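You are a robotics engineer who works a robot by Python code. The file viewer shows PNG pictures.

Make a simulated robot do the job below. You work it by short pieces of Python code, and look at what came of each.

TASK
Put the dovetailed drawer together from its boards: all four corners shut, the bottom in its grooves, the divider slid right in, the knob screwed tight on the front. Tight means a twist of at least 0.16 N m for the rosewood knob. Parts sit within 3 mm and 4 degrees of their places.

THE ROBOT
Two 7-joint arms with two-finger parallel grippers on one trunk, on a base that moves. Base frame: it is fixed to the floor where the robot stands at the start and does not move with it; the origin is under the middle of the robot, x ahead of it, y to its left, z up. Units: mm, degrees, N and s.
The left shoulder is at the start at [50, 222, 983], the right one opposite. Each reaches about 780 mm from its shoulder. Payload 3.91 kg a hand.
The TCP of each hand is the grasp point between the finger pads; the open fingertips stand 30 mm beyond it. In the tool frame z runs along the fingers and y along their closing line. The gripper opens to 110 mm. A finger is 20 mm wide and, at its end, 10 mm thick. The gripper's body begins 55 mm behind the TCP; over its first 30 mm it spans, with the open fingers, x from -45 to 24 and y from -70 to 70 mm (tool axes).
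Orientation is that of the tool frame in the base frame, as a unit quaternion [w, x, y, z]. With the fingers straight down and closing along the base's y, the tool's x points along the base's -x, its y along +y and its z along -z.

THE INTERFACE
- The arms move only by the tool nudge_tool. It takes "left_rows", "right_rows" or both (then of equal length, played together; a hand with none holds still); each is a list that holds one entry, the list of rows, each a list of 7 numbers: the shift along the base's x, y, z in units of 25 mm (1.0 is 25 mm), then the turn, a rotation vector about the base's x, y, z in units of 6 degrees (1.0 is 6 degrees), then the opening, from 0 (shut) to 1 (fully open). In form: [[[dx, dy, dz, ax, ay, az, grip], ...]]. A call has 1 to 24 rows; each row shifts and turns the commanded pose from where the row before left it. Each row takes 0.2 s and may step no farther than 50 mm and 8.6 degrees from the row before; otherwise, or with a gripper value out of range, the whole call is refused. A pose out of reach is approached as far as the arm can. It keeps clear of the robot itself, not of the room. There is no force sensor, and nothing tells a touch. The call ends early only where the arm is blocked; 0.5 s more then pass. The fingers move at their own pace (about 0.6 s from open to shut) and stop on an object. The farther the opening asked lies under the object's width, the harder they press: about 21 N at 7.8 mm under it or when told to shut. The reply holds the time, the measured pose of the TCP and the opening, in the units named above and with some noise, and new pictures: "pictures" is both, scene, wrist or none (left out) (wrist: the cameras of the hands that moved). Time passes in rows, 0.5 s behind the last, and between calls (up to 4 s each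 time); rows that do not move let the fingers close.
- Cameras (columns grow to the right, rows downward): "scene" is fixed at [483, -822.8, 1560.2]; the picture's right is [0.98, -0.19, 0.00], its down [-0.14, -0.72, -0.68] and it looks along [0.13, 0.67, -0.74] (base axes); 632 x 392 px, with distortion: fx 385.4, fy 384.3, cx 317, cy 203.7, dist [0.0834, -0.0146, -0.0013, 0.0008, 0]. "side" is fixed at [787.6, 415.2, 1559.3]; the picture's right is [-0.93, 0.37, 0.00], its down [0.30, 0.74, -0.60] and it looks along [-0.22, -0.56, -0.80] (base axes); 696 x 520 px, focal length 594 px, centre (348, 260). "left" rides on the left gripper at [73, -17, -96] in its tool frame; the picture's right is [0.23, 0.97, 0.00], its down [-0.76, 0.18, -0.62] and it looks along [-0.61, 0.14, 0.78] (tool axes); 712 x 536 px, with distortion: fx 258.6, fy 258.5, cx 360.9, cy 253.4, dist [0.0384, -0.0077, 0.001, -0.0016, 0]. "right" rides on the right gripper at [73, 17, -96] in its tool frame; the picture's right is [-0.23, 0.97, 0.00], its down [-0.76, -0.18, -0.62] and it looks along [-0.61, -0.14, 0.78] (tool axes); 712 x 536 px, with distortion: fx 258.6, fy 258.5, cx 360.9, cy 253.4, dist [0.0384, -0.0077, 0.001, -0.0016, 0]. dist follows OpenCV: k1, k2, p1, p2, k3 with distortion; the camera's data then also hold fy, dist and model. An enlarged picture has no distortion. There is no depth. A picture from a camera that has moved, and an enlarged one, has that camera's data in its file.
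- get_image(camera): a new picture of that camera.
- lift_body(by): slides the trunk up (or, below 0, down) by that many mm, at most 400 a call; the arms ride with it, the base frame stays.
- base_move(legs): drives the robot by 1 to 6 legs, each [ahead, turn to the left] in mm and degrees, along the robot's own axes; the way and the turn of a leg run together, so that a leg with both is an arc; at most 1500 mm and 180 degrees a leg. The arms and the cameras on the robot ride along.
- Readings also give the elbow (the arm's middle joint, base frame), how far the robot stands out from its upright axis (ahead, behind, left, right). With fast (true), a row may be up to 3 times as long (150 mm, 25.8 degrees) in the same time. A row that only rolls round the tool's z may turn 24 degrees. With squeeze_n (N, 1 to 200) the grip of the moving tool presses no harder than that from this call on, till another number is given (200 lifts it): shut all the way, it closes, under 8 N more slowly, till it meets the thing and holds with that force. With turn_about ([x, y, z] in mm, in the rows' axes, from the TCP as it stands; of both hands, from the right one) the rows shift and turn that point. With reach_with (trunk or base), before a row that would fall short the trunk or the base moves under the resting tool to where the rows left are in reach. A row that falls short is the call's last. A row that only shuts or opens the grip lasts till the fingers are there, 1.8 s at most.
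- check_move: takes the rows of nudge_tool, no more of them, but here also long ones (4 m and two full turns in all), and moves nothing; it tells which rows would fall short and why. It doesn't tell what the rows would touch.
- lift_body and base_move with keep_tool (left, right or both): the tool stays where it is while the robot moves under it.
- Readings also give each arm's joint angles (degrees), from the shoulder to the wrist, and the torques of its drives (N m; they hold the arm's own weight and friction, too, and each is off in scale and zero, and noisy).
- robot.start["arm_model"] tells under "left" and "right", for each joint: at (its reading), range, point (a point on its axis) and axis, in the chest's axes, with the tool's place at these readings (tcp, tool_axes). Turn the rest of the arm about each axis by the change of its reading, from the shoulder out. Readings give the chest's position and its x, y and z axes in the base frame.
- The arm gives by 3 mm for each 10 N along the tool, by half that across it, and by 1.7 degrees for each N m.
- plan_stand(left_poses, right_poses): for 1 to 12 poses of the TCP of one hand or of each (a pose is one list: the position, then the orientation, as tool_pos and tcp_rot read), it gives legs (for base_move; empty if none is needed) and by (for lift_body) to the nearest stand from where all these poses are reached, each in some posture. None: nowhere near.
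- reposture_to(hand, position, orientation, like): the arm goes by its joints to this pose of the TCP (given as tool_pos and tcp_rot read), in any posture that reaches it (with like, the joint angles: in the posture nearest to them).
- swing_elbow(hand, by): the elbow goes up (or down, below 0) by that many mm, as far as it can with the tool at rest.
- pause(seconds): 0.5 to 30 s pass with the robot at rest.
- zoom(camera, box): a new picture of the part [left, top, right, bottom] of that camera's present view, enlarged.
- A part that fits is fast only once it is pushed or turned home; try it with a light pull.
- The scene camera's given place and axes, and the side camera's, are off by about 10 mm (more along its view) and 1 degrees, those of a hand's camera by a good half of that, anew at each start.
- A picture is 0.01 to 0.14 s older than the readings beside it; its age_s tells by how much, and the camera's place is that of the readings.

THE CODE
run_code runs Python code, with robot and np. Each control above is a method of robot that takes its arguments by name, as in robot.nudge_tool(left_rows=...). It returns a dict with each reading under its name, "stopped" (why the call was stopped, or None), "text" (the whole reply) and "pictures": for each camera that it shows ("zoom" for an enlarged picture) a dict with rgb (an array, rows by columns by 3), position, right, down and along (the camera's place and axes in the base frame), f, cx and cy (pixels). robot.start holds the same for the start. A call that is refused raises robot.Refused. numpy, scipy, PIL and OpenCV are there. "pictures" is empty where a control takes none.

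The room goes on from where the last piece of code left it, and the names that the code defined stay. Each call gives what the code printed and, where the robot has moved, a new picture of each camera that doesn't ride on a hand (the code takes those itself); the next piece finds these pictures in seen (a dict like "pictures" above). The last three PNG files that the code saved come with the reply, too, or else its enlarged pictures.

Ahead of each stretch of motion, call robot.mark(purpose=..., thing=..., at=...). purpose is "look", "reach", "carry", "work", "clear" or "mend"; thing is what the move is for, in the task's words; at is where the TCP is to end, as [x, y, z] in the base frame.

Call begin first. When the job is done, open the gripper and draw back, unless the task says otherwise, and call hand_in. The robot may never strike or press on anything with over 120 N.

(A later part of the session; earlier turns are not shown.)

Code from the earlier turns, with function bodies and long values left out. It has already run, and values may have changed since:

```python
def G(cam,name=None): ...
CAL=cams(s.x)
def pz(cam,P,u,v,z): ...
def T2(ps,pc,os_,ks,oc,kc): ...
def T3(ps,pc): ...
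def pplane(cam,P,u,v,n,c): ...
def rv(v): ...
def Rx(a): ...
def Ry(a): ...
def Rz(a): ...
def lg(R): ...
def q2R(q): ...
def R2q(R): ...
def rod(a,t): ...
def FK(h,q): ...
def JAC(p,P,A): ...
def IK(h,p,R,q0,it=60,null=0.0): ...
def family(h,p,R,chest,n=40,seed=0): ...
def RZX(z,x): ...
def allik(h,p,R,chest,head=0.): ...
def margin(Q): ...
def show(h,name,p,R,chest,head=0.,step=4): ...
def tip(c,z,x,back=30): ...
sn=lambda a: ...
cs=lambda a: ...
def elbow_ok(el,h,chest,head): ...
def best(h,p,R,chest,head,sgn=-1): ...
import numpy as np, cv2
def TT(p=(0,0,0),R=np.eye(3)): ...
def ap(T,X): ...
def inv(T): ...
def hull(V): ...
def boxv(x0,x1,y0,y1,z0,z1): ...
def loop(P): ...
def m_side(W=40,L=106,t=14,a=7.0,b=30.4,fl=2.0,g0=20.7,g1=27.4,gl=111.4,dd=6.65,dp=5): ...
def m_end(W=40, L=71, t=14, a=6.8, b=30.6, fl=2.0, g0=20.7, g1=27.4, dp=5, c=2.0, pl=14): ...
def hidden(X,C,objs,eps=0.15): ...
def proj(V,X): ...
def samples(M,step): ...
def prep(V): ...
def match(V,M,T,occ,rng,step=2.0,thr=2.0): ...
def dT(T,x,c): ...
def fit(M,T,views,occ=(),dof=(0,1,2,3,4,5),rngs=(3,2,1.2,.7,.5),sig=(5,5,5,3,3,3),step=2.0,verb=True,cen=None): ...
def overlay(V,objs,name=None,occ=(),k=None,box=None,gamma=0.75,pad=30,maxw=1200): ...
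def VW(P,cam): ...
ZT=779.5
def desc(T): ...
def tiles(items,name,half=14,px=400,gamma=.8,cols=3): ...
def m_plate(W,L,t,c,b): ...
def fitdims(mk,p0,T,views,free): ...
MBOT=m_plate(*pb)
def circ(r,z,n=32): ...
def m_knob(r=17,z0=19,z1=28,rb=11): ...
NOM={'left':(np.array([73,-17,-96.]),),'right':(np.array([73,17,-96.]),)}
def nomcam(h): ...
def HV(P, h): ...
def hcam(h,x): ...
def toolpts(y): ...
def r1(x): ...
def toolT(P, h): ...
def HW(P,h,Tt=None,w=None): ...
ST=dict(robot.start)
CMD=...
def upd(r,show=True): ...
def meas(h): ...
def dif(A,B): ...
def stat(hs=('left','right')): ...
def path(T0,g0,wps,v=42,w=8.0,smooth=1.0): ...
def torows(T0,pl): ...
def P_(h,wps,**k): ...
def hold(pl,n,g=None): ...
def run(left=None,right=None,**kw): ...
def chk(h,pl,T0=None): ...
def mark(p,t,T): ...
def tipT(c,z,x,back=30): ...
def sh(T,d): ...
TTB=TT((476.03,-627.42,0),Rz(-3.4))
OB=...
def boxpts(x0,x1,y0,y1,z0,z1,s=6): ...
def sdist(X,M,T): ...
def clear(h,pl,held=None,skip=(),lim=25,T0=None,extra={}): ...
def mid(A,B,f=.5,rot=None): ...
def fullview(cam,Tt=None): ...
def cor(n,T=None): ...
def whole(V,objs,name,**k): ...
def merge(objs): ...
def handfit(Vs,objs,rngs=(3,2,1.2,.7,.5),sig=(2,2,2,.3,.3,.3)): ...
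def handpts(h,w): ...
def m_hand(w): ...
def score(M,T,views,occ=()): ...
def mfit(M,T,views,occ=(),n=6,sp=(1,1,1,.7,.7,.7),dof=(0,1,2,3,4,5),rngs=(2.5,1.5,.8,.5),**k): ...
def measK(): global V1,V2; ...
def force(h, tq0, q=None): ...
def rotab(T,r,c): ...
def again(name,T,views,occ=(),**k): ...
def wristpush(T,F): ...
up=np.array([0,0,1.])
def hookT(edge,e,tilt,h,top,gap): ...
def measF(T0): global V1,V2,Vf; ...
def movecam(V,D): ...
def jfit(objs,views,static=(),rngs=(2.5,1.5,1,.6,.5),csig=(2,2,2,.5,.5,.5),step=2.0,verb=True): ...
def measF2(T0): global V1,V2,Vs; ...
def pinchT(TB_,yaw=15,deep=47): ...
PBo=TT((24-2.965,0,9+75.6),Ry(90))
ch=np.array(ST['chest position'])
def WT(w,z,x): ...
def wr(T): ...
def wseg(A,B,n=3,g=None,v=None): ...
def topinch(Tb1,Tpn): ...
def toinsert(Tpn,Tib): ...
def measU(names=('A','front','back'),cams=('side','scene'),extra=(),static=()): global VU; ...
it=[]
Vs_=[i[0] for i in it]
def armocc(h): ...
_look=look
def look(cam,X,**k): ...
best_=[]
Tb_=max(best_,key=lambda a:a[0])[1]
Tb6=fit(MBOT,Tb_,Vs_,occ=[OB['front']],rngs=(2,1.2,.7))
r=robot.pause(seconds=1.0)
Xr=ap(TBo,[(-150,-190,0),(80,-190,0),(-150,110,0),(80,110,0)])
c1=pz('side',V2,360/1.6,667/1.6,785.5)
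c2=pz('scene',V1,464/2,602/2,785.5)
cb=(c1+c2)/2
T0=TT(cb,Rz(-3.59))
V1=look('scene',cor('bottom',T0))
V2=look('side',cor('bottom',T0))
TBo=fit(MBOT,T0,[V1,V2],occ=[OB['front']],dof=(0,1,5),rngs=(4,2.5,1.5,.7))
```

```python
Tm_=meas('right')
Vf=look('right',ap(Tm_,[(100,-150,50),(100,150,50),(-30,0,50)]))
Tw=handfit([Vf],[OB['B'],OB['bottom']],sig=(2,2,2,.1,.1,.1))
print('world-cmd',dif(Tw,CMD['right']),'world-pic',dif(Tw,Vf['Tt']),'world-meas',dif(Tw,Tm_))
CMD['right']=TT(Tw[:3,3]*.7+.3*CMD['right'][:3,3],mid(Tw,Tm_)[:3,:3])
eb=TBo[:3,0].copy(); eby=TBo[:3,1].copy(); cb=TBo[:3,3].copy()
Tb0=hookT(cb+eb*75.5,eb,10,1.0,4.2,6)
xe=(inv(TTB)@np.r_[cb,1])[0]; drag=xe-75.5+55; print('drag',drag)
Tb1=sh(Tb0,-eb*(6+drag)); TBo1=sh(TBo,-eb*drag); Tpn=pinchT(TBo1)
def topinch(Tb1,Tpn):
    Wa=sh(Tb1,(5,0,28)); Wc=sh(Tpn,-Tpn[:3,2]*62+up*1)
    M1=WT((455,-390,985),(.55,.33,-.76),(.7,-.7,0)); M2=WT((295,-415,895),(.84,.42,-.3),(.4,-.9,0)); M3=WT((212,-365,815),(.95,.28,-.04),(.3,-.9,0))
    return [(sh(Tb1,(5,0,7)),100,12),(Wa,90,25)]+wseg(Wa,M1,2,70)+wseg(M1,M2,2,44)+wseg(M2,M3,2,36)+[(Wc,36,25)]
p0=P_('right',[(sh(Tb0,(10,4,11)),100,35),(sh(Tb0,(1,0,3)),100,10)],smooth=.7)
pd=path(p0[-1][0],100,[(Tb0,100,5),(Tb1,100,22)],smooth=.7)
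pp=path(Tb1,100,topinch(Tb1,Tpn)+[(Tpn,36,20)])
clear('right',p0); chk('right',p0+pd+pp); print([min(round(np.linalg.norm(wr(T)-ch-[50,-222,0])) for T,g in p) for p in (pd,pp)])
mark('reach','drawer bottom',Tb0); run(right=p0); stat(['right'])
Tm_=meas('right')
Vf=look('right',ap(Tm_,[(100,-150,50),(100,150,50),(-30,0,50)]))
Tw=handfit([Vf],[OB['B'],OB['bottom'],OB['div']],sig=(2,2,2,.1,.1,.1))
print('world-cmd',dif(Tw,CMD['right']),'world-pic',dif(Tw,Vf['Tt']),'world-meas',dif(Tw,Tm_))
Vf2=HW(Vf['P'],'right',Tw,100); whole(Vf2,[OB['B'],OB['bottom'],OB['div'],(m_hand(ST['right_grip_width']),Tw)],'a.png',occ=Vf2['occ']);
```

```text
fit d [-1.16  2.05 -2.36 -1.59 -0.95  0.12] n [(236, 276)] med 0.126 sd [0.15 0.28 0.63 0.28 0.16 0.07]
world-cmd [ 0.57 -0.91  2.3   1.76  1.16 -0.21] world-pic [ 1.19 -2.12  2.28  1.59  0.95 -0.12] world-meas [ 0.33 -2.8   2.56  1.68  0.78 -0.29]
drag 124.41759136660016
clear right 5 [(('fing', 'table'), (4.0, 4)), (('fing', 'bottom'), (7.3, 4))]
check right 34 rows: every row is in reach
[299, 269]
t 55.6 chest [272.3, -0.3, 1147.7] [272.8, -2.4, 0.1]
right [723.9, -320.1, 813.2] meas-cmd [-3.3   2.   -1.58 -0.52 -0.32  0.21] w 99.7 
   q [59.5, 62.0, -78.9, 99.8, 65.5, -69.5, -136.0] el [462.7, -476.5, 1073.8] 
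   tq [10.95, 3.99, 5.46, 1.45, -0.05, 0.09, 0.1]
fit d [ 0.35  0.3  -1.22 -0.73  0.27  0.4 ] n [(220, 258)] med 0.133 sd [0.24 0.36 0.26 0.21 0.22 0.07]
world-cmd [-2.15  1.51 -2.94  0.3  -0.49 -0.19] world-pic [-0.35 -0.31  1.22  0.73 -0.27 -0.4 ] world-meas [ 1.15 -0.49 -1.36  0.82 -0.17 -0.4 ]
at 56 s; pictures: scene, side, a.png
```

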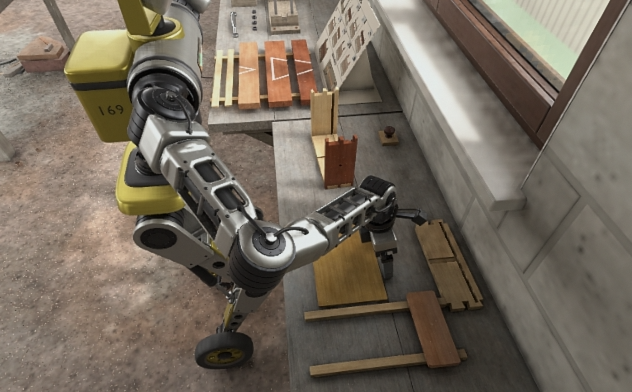

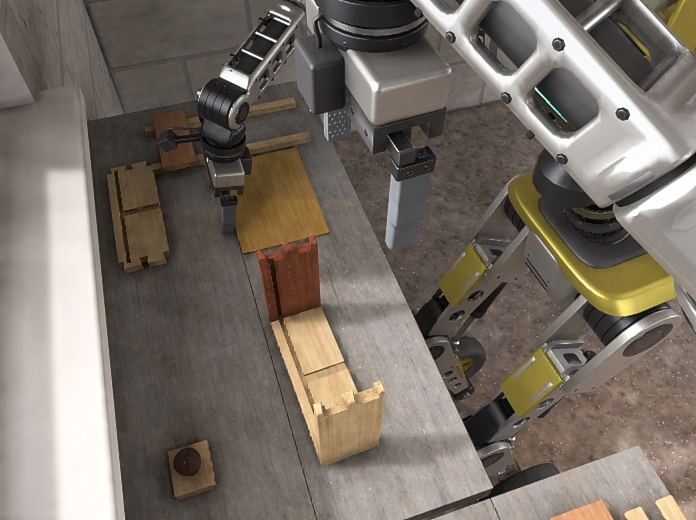

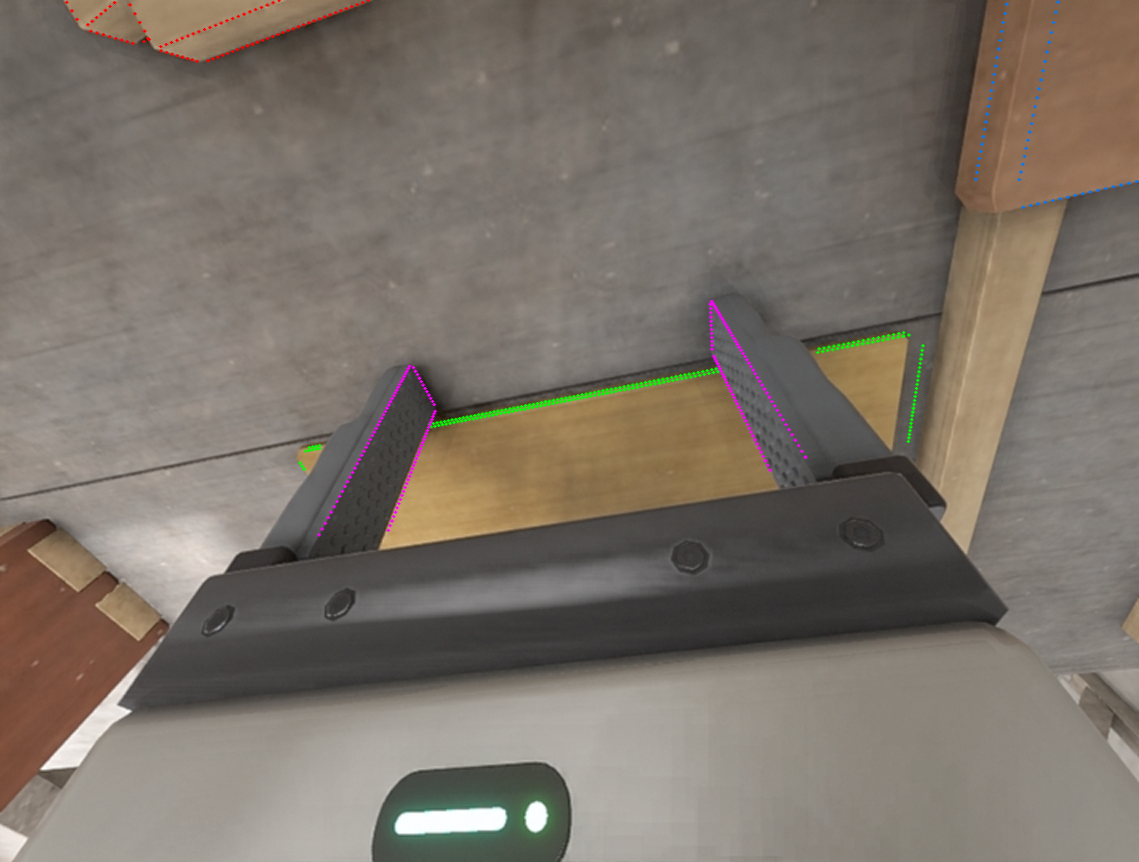

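```python
H=(m_hand(ST['right_grip_width']),Tm_)
Xh=ap(Tm_,[(0,-70,30),(0,70,30),(0,-70,-60),(0,70,-60)])
V1=look('scene',Xh,pad=20); V2=look('side',Xh,pad=20)
whole(V1,[OB['bottom'],OB['div'],H],'b.png',k=2); whole(V2,[OB['bottom'],OB['div'],H],'c.png')
Vq=HW(Vf['P'],'right',Tm_,100); whole(Vq,[OB['B'],OB['bottom'],OB['div'],OB['front'],OB['A']],'a.png');
```

```text
at 56 s; pictures: b.png, c.png, a.png
```

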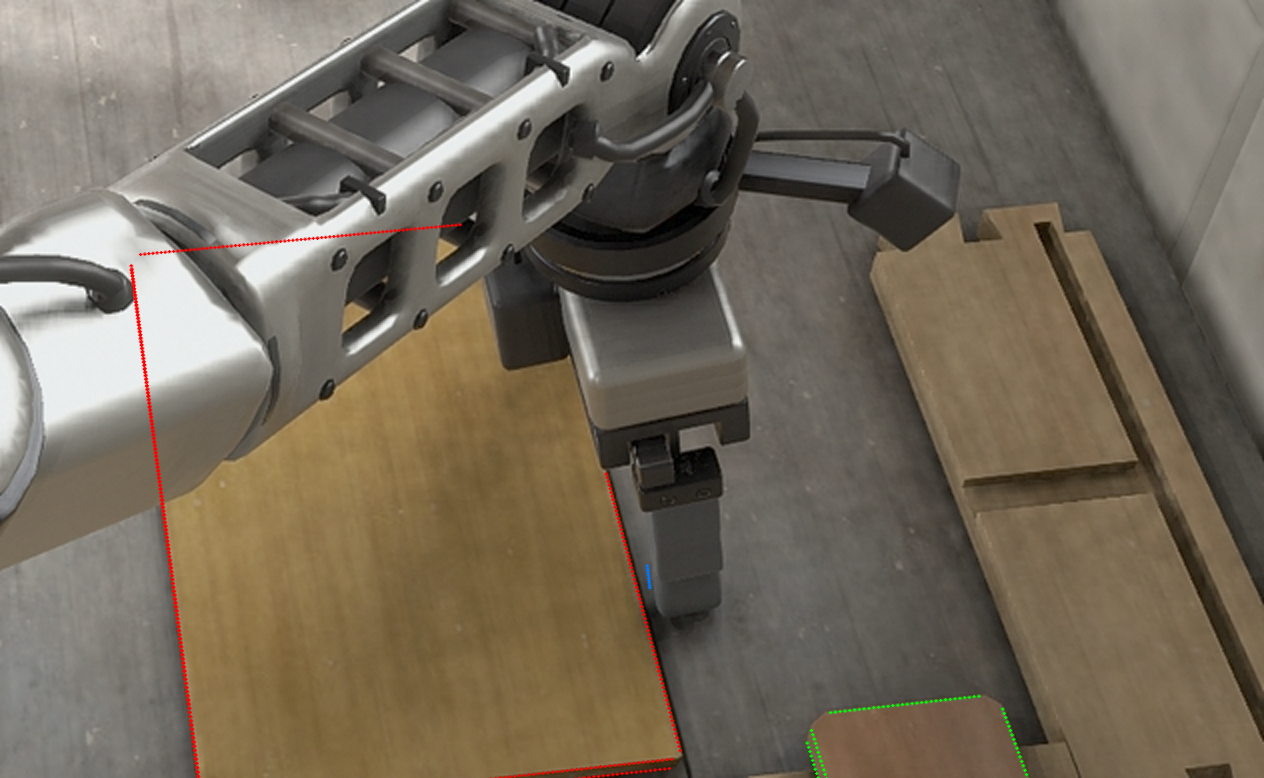

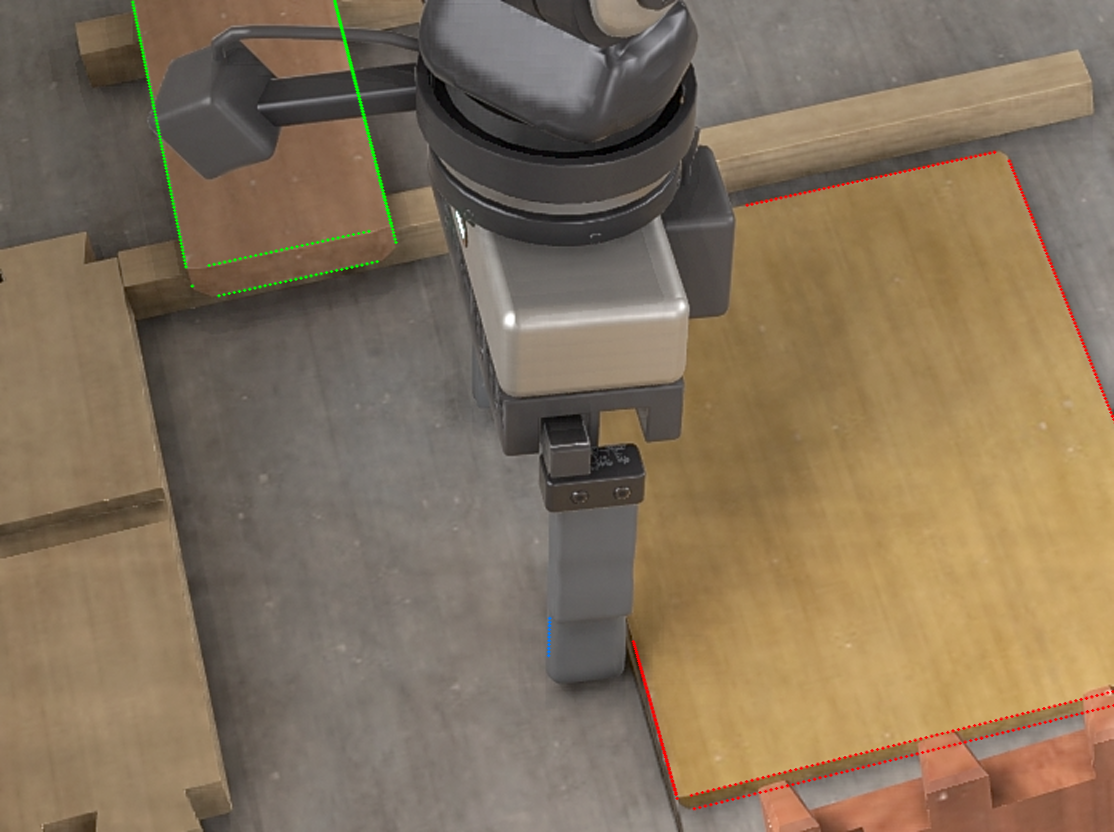

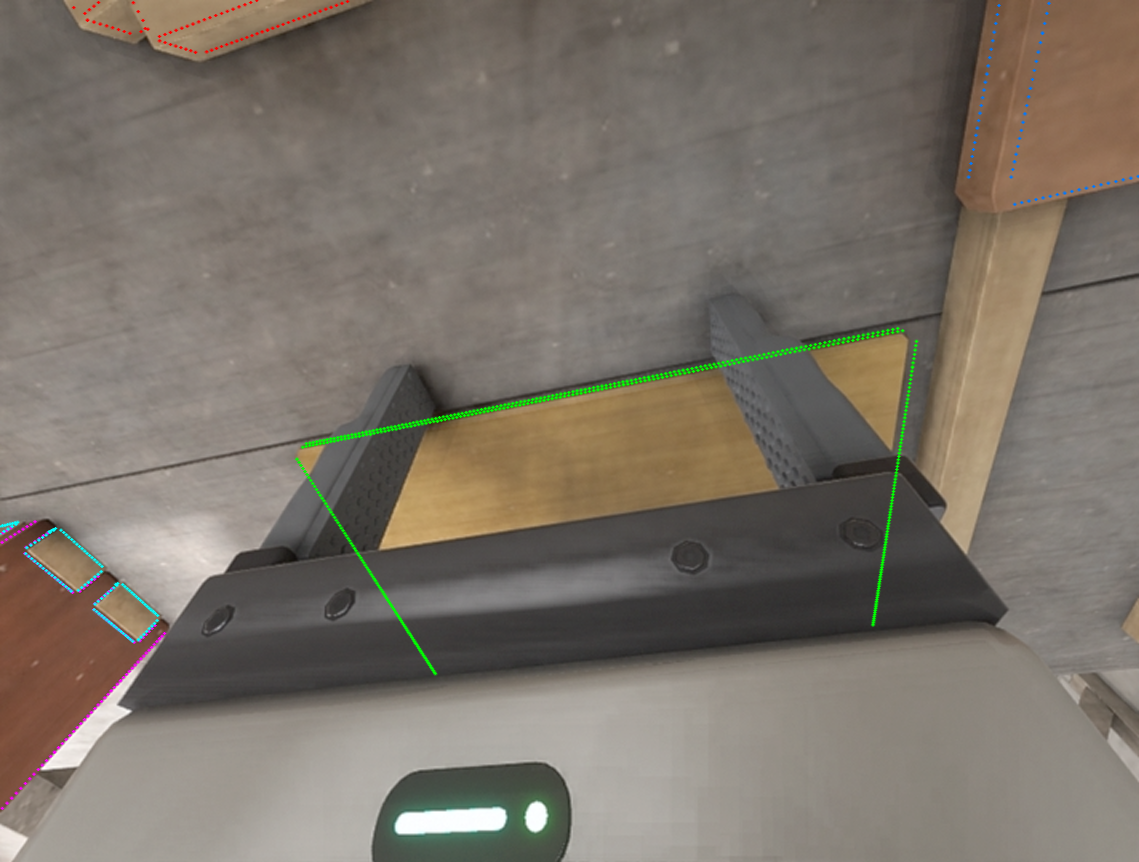

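```python
def handfit(Vs,names,n=5,off=(1,-1.5,2.3),draw='a.png'):
    Tt=Vs[0]['Tt']; M=merge([OB[k] if isinstance(k,str) else k for k in names]); rng=np.random.default_rng(2); out=[]
    for i in range(n):
        D0=TT(-np.array(off)-rng.normal(size=3)*1.2*(i>0))
        D=fit(M,D0,Vs,cen=Tt[:3,3],rngs=(2.5,1.5,1,.6),sig=(2,2,2,.08,.08,.08),verb=False); out.append((score(M,D,Vs),inv(D)@Tt))
    out.sort(key=lambda a:-a[0]); Tw=out[0][1]; h=Vs[0]['cam']
    print('handfit',[round(float(s),2) for s,_ in out],'\n world-cmd',dif(Tw,CMD[h]),'world-pic',dif(Tw,Tt),'world-meas',dif(Tw,meas(h)))
    if draw:
        W=HW(Vs[0]['P'],h,Tw,ST[h+'_grip_width']); whole(W,[OB[k] if isinstance(k,str) else k for k in names],draw,occ=W['occ'])
    return Tw
Tw=handfit([Vf],['B','bottom','div','front','A'])
print('tip heights',ap(Tw,[(-10,-55,30),(-10,55,30)])[:,2]-ZT)
```

```text
handfit [0.61, 0.61, 0.61, 0.61, 0.61] 
 world-cmd [-2.14 -0.57 -0.73 -0.24 -0.08  0.13] world-pic [-0.34 -2.39  3.43  0.19  0.14 -0.09] world-meas [ 1.16 -2.57  0.86  0.28  0.24 -0.08]
tip heights [3.04 3.49]
at 56 s; pictures: a.png
```

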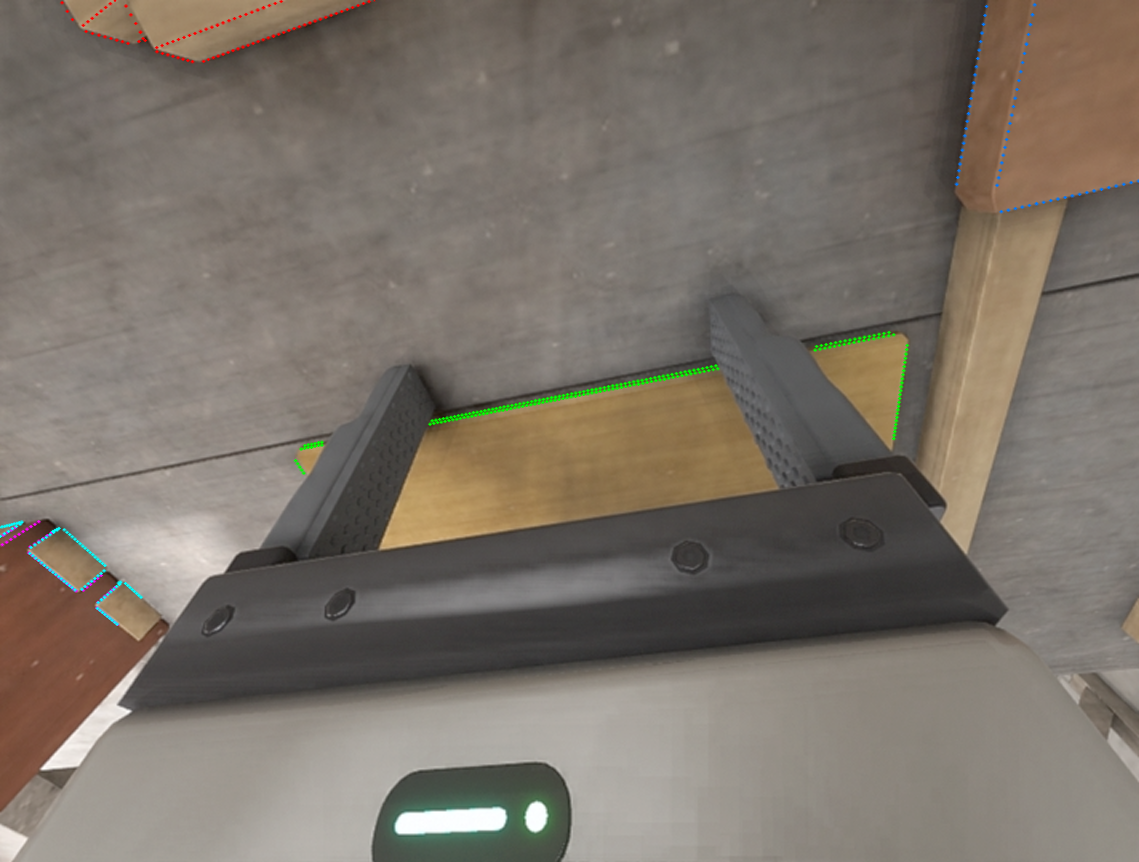

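```python
CMD['right']=Tw.copy()
pd=P_('right',[(sh(Tb0,-eb*3),100,3),(Tb1,100,22)],smooth=.7)
mark('work','drawer bottom',Tb1); run(right=pd); stat(['right'])
V1=look('scene',cor('bottom',TBo1)); V2=look('side',cor('bottom',TBo1))
T=mfit(MBOT,TBo1,[V1,V2],occ=[OB['front']],dof=(0,1,5),rngs=(4,2.5,1.5,.7),sp=(2,2,0,0,0,1),n=5); print(desc(T),'CG inside edge by',(inv(TTB)@T)[0,3]); TBo1=T; OB['bottom'][1]=T
whole(V1,[OB['bottom']],'a.png',k=2,occ=V1['occ']); whole(V2,[OB['bottom']],'b.png',occ=V2['occ']);
```

```text
t 57.6 chest [272.3, -0.2, 1147.7] [272.8, -2.4, 0.1]
right [597.1, -312.7, 811.4] meas-cmd [ 1.06  1.23 -0.38 -0.35 -0.44 -0.47] w 99.7 
   q [50.2, 79.0, -81.6, 127.5, 54.7, -65.5, -119.8] el [384.9, -508.0, 1100.9] 
   tq [5.26, 5.59, 2.86, 2.14, 0.31, -0.38, -0.03]
mfit [0.72, 0.72, 0.72, 0.72, 0.21] d [ 0.2  -0.9   0.    0.    0.   -0.33] 2nd [-0. -0.  0.  0.  0.  0.]
[ 515.7  -309.77  779.5     0.      0.     -3.92] CG inside edge by 20.75733505941264
at 58 s; pictures: scene, side, a.png, b.png
```

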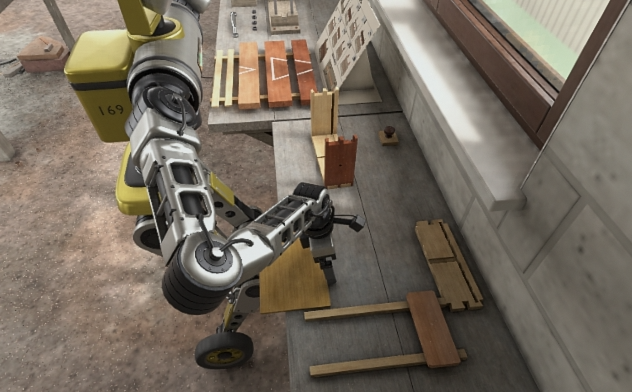

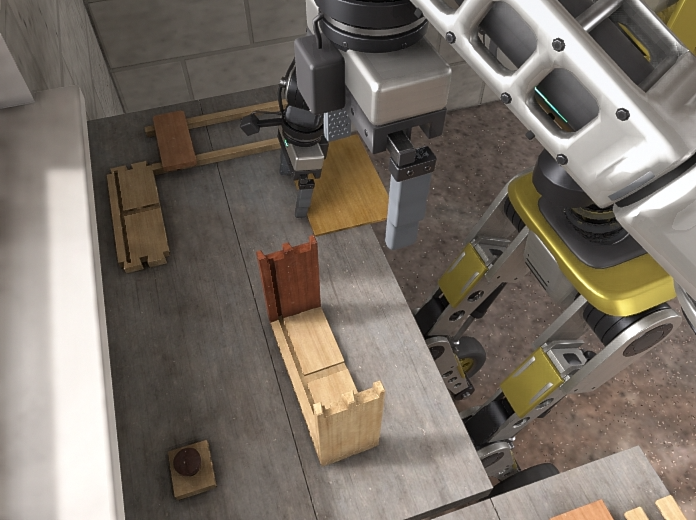

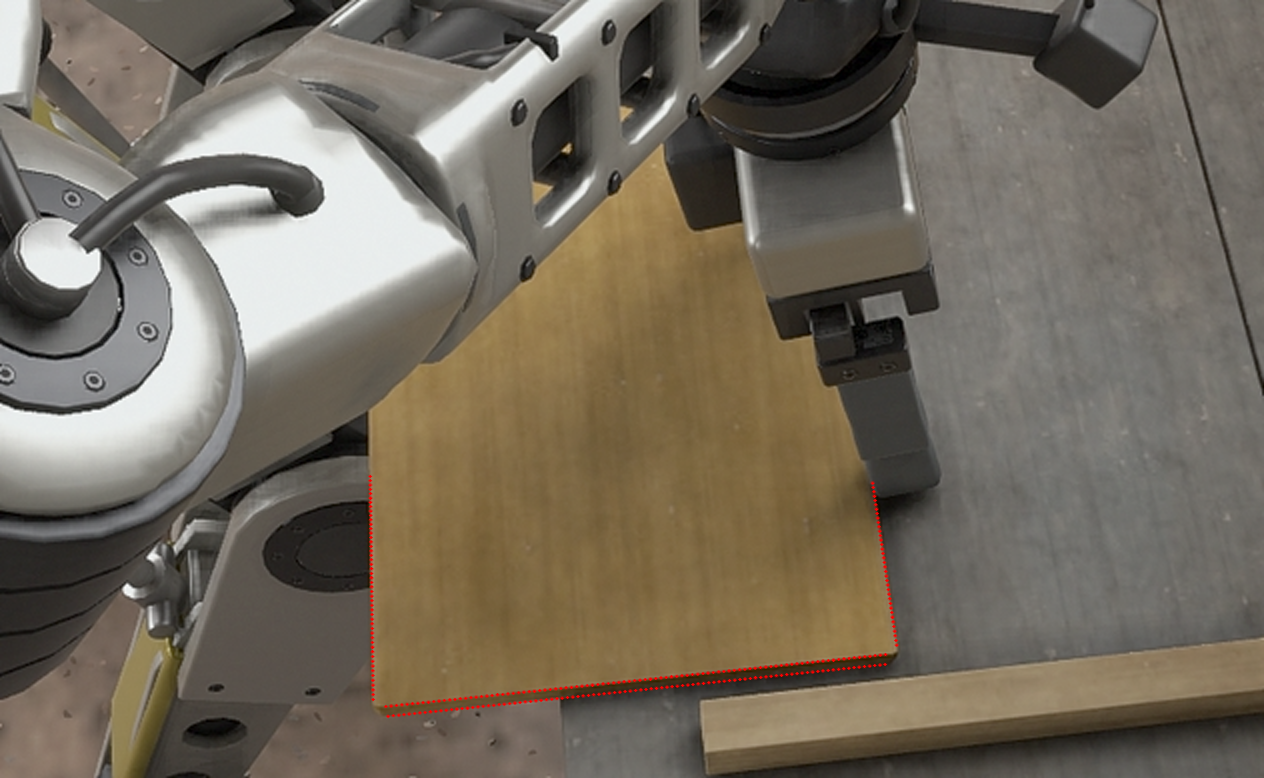

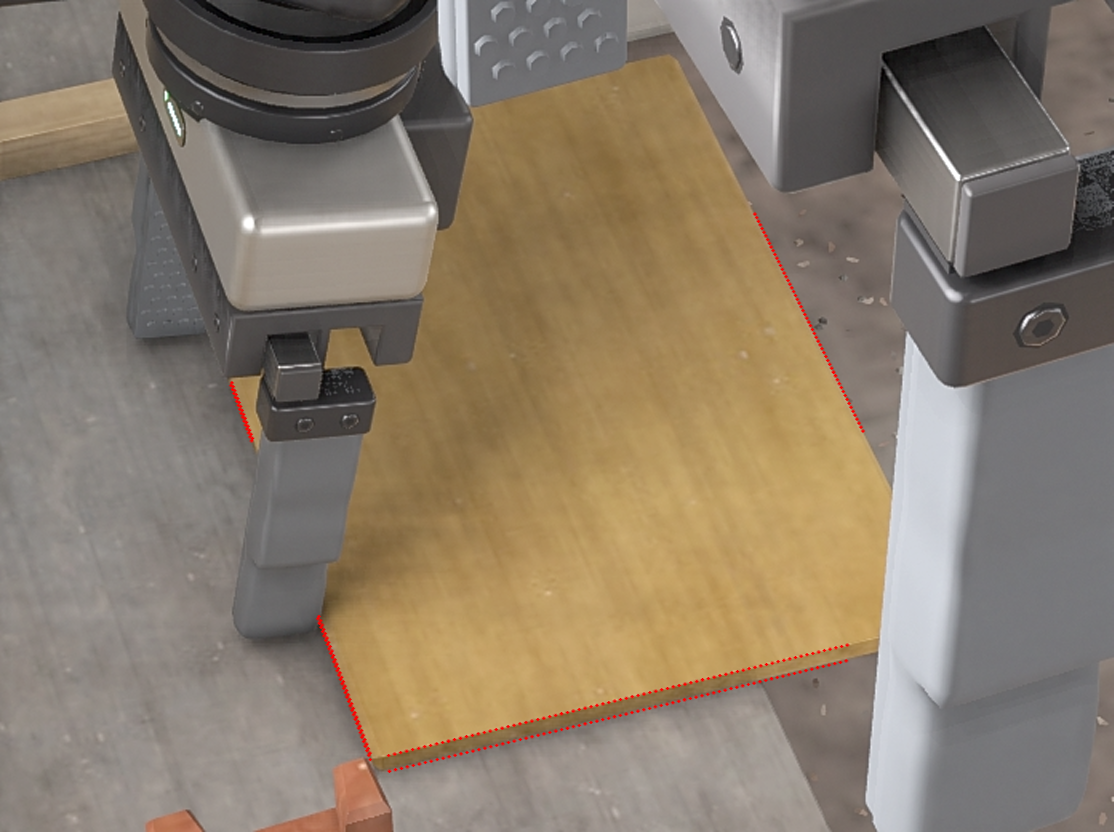

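```python
Tpn=pinchT(TBo1)
def topinch(Tb1,Tpn):
    Wa=sh(Tb1,(5,0,30)); Wc=sh(Tpn,-Tpn[:3,2]*66+up*1)
    M1=WT((455,-390,1000),(.55,.33,-.76),(.7,-.7,0)); M2=WT((290,-420,915),(.84,.42,-.3),(.4,-.9,0)); M3=WT((205,-365,825),(.95,.28,-.06),(.3,-.9,0))
    return [(sh(Tb1,(5,0,7)),100,12),(Wa,90,25)]+wseg(Wa,M1,2,70)+wseg(M1,M2,2,44)+wseg(M2,M3,2,36)+[(Wc,36,22)]
pp=P_('right',topinch(Tb1,Tpn))
print([round(min(sdist(ap(T,X),MBOT,TBo1) for X in handpts('right',g).values())) for T,g in pp])
print([round(np.linalg.norm(wr(T)-ch-[50,-222,0])) for T,g in pp])
clear('right',pp[3:],T0=pp[2][0],lim=40); chk('right',pp+[(Tpn,36)])
```

```text
[2, 14, 22, 18, 14, 11, 11, 13, 15, 17, 19, 22, 26, 29, 24, 10, 19, 19, 23]
[299, 294, 286, 279, 273, 268, 265, 263, 262, 261, 261, 268, 281, 298, 319, 346, 376, 398, 405]
clear right 16 [(('fing', 'bottom'), (10.3, 12)), (('fing', 'table'), (16.9, 2))]
check right 20 rows: every row is in reach
at 58 s; pictures: scene, side
```

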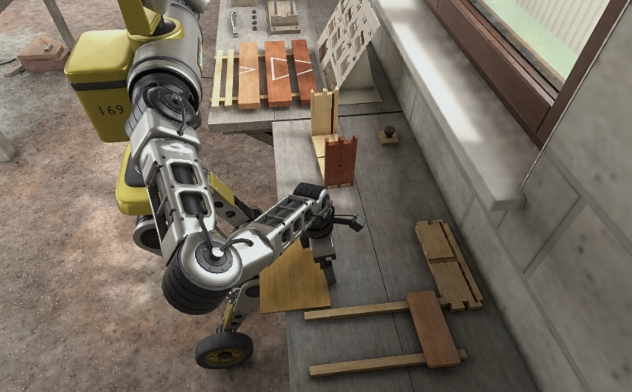

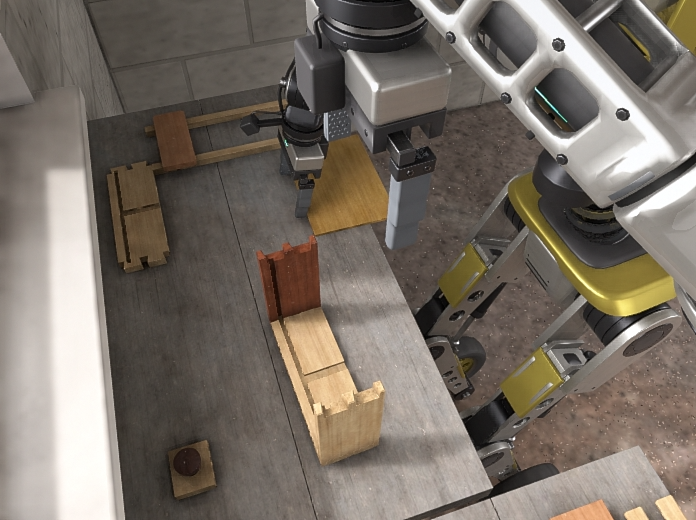

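```python
def topinch(Tb1,Tpn):
    Wa=sh(Tb1,(5,0,40)); Wc=sh(Tpn,-Tpn[:3,2]*66+up*1)
    M1=WT((455,-405,1012),(.55,.36,-.75),(.7,-.7,0)); M2=WT((285,-430,925),(.84,.42,-.3),(.4,-.9,0)); M3=WT((192,-370,832),(.95,.28,-.06),(.3,-.9,0))
    return [(sh(Tb1,(5,0,7)),100,12),(Wa,80,25)]+wseg(Wa,M1,2,50)+wseg(M1,M2,2,38)+wseg(M2,M3,2,38)+[(Wc,38,22)]
pp=P_('right',topinch(Tb1,Tpn))
print([round(min(sdist(ap(T,X),MBOT,TBo1) for X in handpts('right',g).values())) for T,g in pp])
print(min(round(np.linalg.norm(wr(T)-ch-[50,-222,0])) for T,g in pp))
r=robot.check_move(right_rows=[torows(CMD['right'],pp+[(Tpn,36)])]); print(r['text'])
if 'every row' in r['text']:
    mark('reach','drawer bottom',Tpn); run(right=pp); stat(['right'])
    Tm_=meas('right')
    Vf=look('right',ap(Tm_,[(100,-100,50),(100,100,50),(-30,0,50)]))
    V1=look('scene',cor('bottom')); V2=look('side',cor('bottom'))
    T=fit(MBOT,TBo1,[V1,V2],occ=[OB['front']],dof=(0,1,5),rngs=(3,1.5,.7))
    Tw=handfit([Vf],['bottom','front','A','back'])
    whole(V1,[OB['bottom'],(m_hand(38),Tw)],'b.png',k=2);
```

```text
[2, 16, 31, 30, 27, 25, 27, 30, 34, 36, 37, 38, 41, 42, 29, 24, 28, 21, 24]
263
every row is in reach
t 62.1 chest [272.9, -0.4, 1147.8] [272.8, -2.4, 0.1]
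right [391.4, -315.1, 783.0] meas-cmd [ 0.38  3.   -0.5   0.01  0.52 -0.23] w 38.3 
   q [11.8, 63.8, -128.3, 101.1, 81.0, 111.2, -129.2] el [341.5, -482.3, 1003.0] 
   tq [0.84, 8.12, -1.64, 3.2, -0.5, 0.65, 0.08]
fit d [-0.85 -0.19  0.    0.    0.   -0.01] n [(425, 432), (413, 413)] med 0.142 sd [0.04 0.05 0.03]
handfit [0.32, 0.32, 0.27, 0.23, 0.23] 
 world-cmd [-0.65  0.83  1.05  0.2   0.82  0.18] world-pic [-1.57 -3.8   1.46  0.08  0.17  0.48] world-meas [-1.03 -2.17  1.55  0.19  0.3   0.41]
at 62 s; pictures: scene, side, a.png, b.png
```

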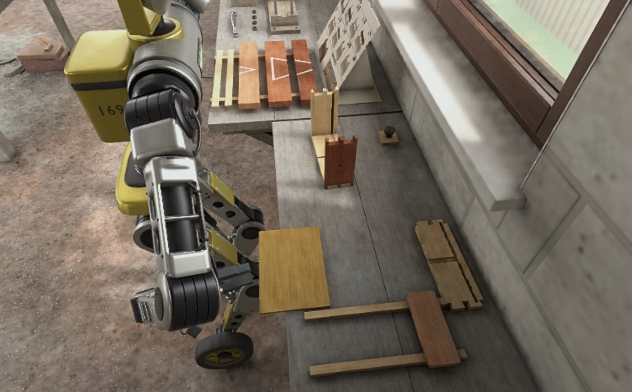

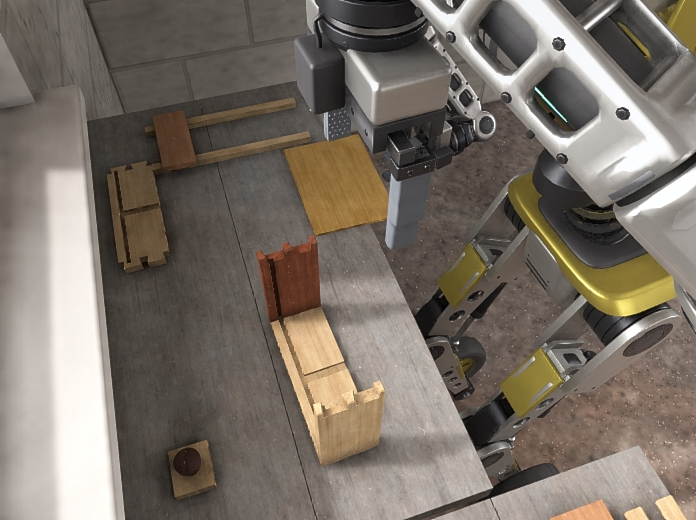

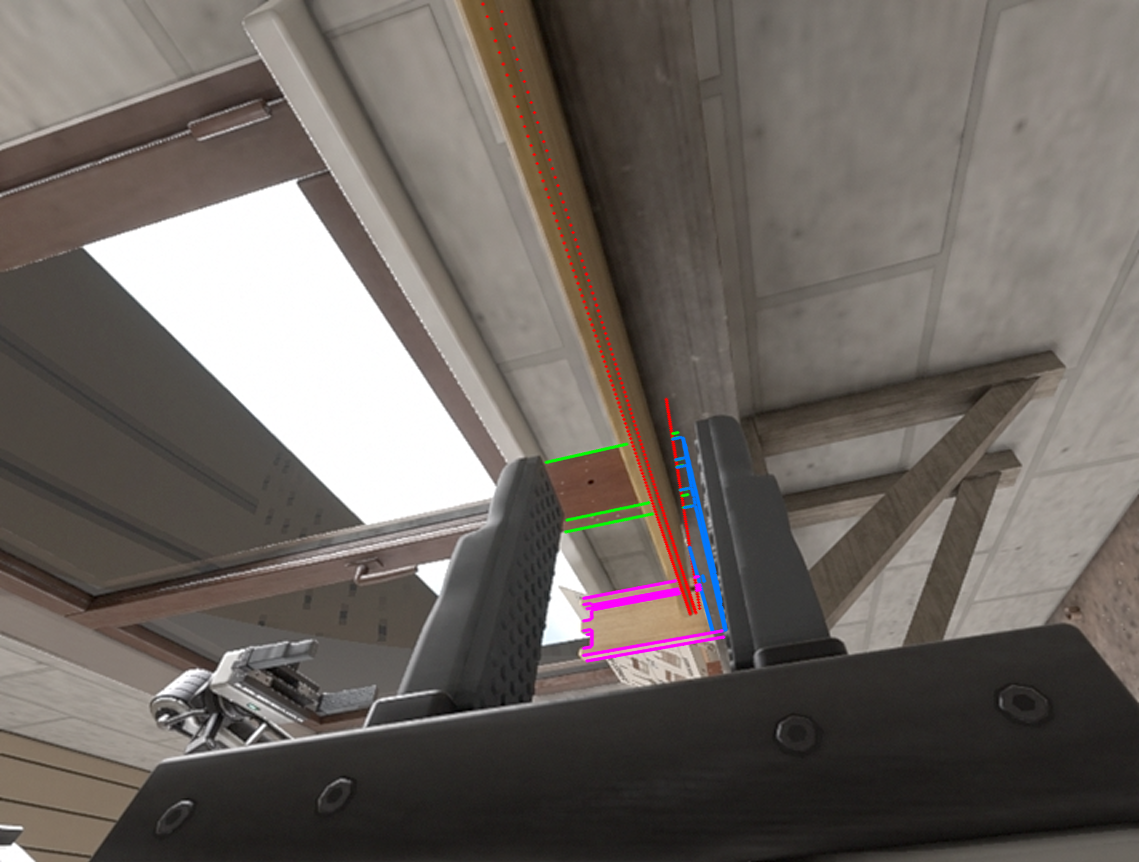

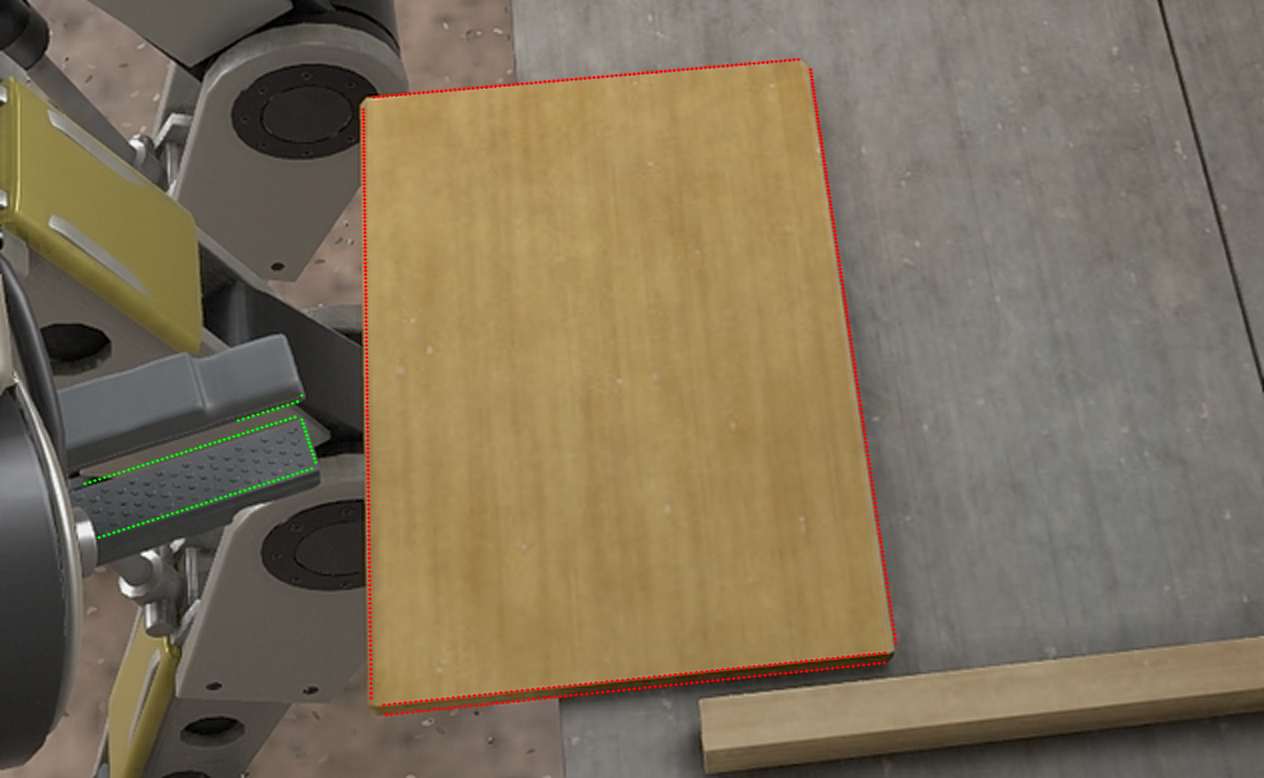

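```python
TBo1=T; OB['bottom'][1]=T; Tpn=pinchT(TBo1); CMD['right']=Tw.copy()
pa=P_('right',[(sh(Tpn,(0,0,.7)),38,22)],smooth=.7); clear('right',pa); chk('right',pa)
run(right=pa); stat(['right'])
Tm_=meas('right'); V1=look('scene',cor('bottom'))
Tf=fit(m_hand(ST['right_grip_width']),CMD['right'],[dict(V1,occ=armocc('right'))],occ=[OB['bottom']],dof=(0,1),rngs=(3,1.5,.7))
whole(V1,[OB['bottom'],(m_hand(38),Tf)],'b.png',k=2)
Vf=look('right',ap(Tm_,[(100,-100,50),(100,100,50),(-30,0,50)])); W=HW(Vf['P'],'right',CMD['right'],38); whole(W,[OB['bottom']],'a.png',occ=W['occ']);
```

```text
clear right 5 [(('fing', 'table'), (8.6, 4)), (('fing', 'bottom'), (14.6, 1))]
check right 5 rows: every row is in reach
t 63.5 chest [272.5, 0.4, 1146.6] [272.8, -2.4, 0.1]
right [455.8, -304.1, 781.8] meas-cmd [ 0.86  1.5  -1.4  -0.09 -0.24 -0.85] w 38.3 
   q [13.6, 66.7, -117.1, 105.0, 83.1, 99.5, -128.9] el [346.0, -488.3, 1015.7] 
   tq [2.16, 7.04, -0.19, 3.39, -0.46, 0.67, 0.08]
fit d [ 0.16 -0.92  0.    0.    0.    0.  ] n [(30, 31)] med 0.141 sd [8.25 1.63]
at 63 s; pictures: scene, side, b.png, a.png
```

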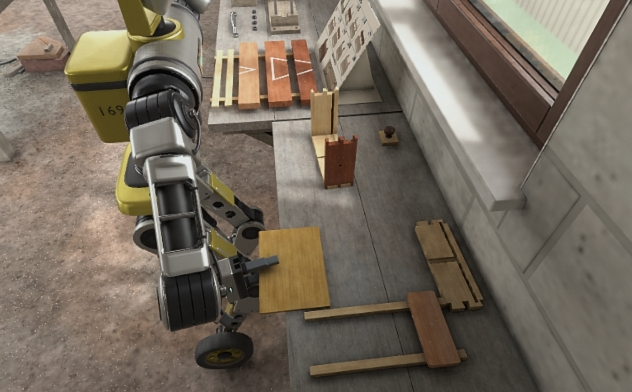

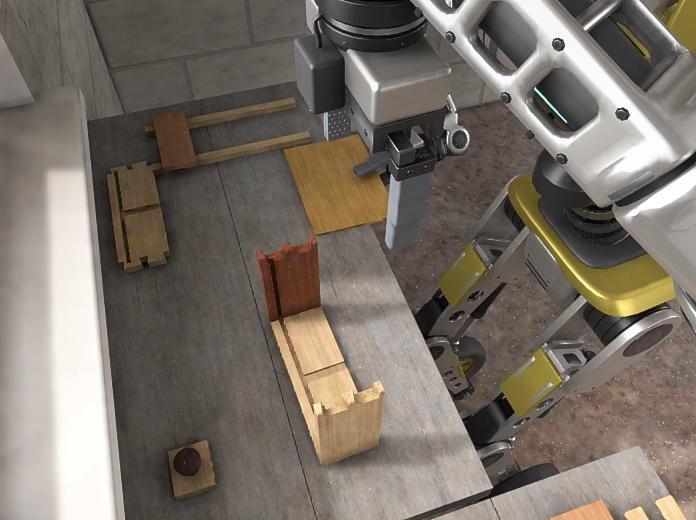

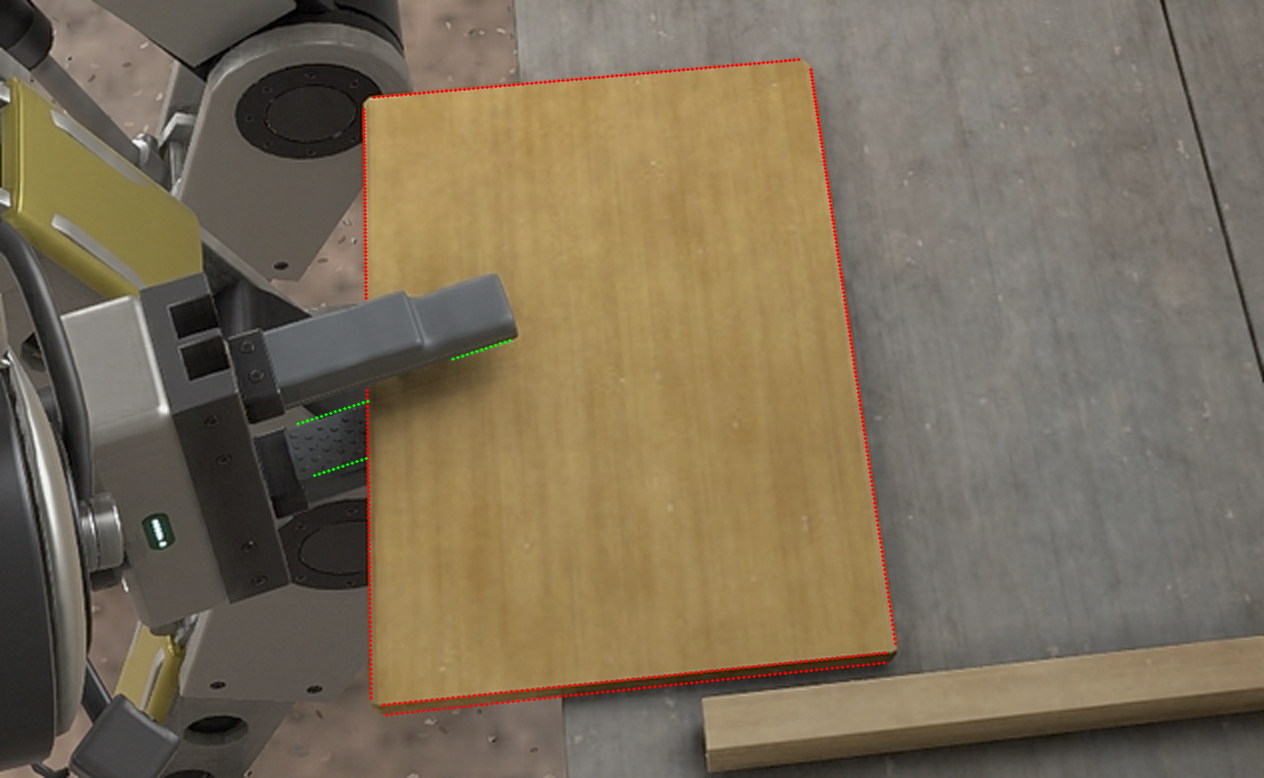

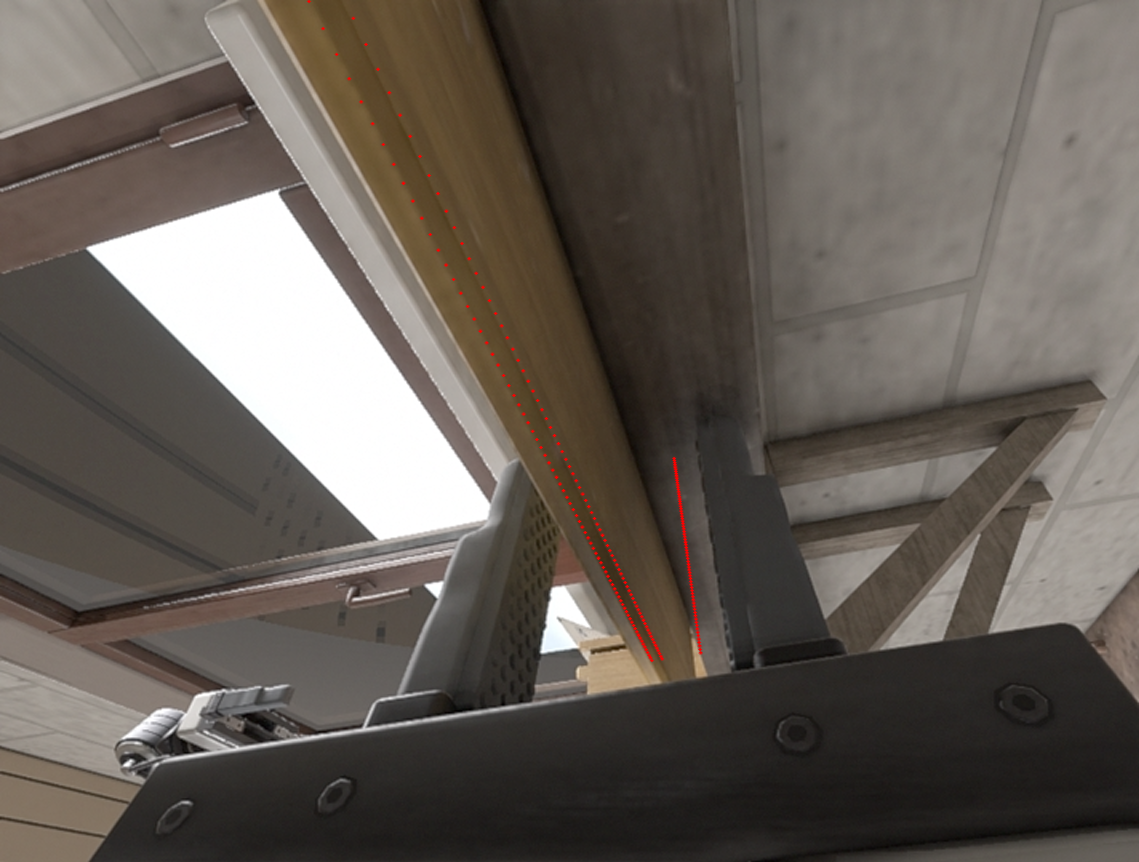

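```python
Tg=CMD['right'].copy()
run(right=[(Tg,0)]); stat(['right'])
TA=OB['A'][1]
GB=inv(TBo1)@sh(Tg,(0,0,-.7)); Tib=TA@PBo@GB
def toinsert(T0,Tib):
    Wu=sh(T0,(2,-1,32)); Wi=sh(Tib,(0,0,168))
    N1=WT((385,-425,885),(.95,.3,-.02),(.3,-.9,0)); N2=WT((555,-425,1085),(.62,.35,-.7),(.25,-.9,-.25)); N3=WT((665,-290,1285),(.13,.28,-.95),(.03,-.95,-.28)); N4=sh(Wi,(0,-25,28))
    return [(sh(T0,(0,0,8)),0,12),(Wu,0,25)]+wseg(Wu,N1,2)+wseg(N1,N2,2)+wseg(N2,N3,2)+[(N4,),(Wi,None,18)]
pi=P_('right',toinsert(Tg,Tib),w=7.5)
print([round(np.linalg.norm(wr(T)-ch-[50,-222,0])) for T,g in pi])
LH={'lefthand':(dict(S=m_hand(110)['S']+[hull(boxv(30,100,-40,40,-131,-91))]),meas('left'))}
clear('right',pi,held=('bottom',inv(GB),6),lim=60,extra=LH); chk('right',pi+[(Tib,0)])
```

```text
t 64.0 chest [272.4, 0.5, 1146.7] [272.8, -2.4, 0.1]
right [457.1, -303.3, 782.2] meas-cmd [ 2.16  2.3  -1.   -0.17 -0.59 -0.85] w 5.6 
   q [13.6, 66.7, -117.0, 105.1, 83.0, 99.7, -128.9] el [347.6, -486.0, 1013.4] 
   tq [0.9, 6.85, -0.55, 2.25, -0.13, 0.19, 0.1]
[383, 367, 349, 340, 337, 332, 317, 305, 299, 297, 302, 311, 311, 316, 330, 351, 373, 379, 386, 397, 412, 431, 451, 457, 459, 459]
clear right 26 [(('held', 'table'), (2.8, 0)), (('fing', 'table'), (7.3, 1)), (('wrist', 'lefthand'), (8.5, 25)), (('held', 'front'), (9.5, 25)), (('held', 'back'), (9.6, 25)), (('held', 'stick1'), (11.4, 1)), (('body', 'lefthand'), (18.8, 23)), (('body', 'table'), (20.0, 4)), (('body', 'stick1'), (27.8, 5)), (('cam', 'table'), (38.9, 4)), (('held', 'div'), (39.0, 10)), (('cam', 'stick1'), (42.2, 4)), (('wrist', 'table'), (50.7, 4)), (('held', 'B'), (53.4, 10)), (('cam', 'stick2'), (54.4, 5)), (('fing', 'stick1'), (57.3, 4)), (('wrist', 'stick1'), (58.2, 5))]
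check right 27 rows: right hand would fall short: row 20, 21, 22, 23, 24 (row 20: joint 1, 2 at its end (1 is at the shoulder); short by 40.0 mm and 1.0 degrees; another posture of the arm reaches the last pose; with reach_with the robot looks for a place from which the rows are in reach)
at 64 s; pictures: scene, side
```

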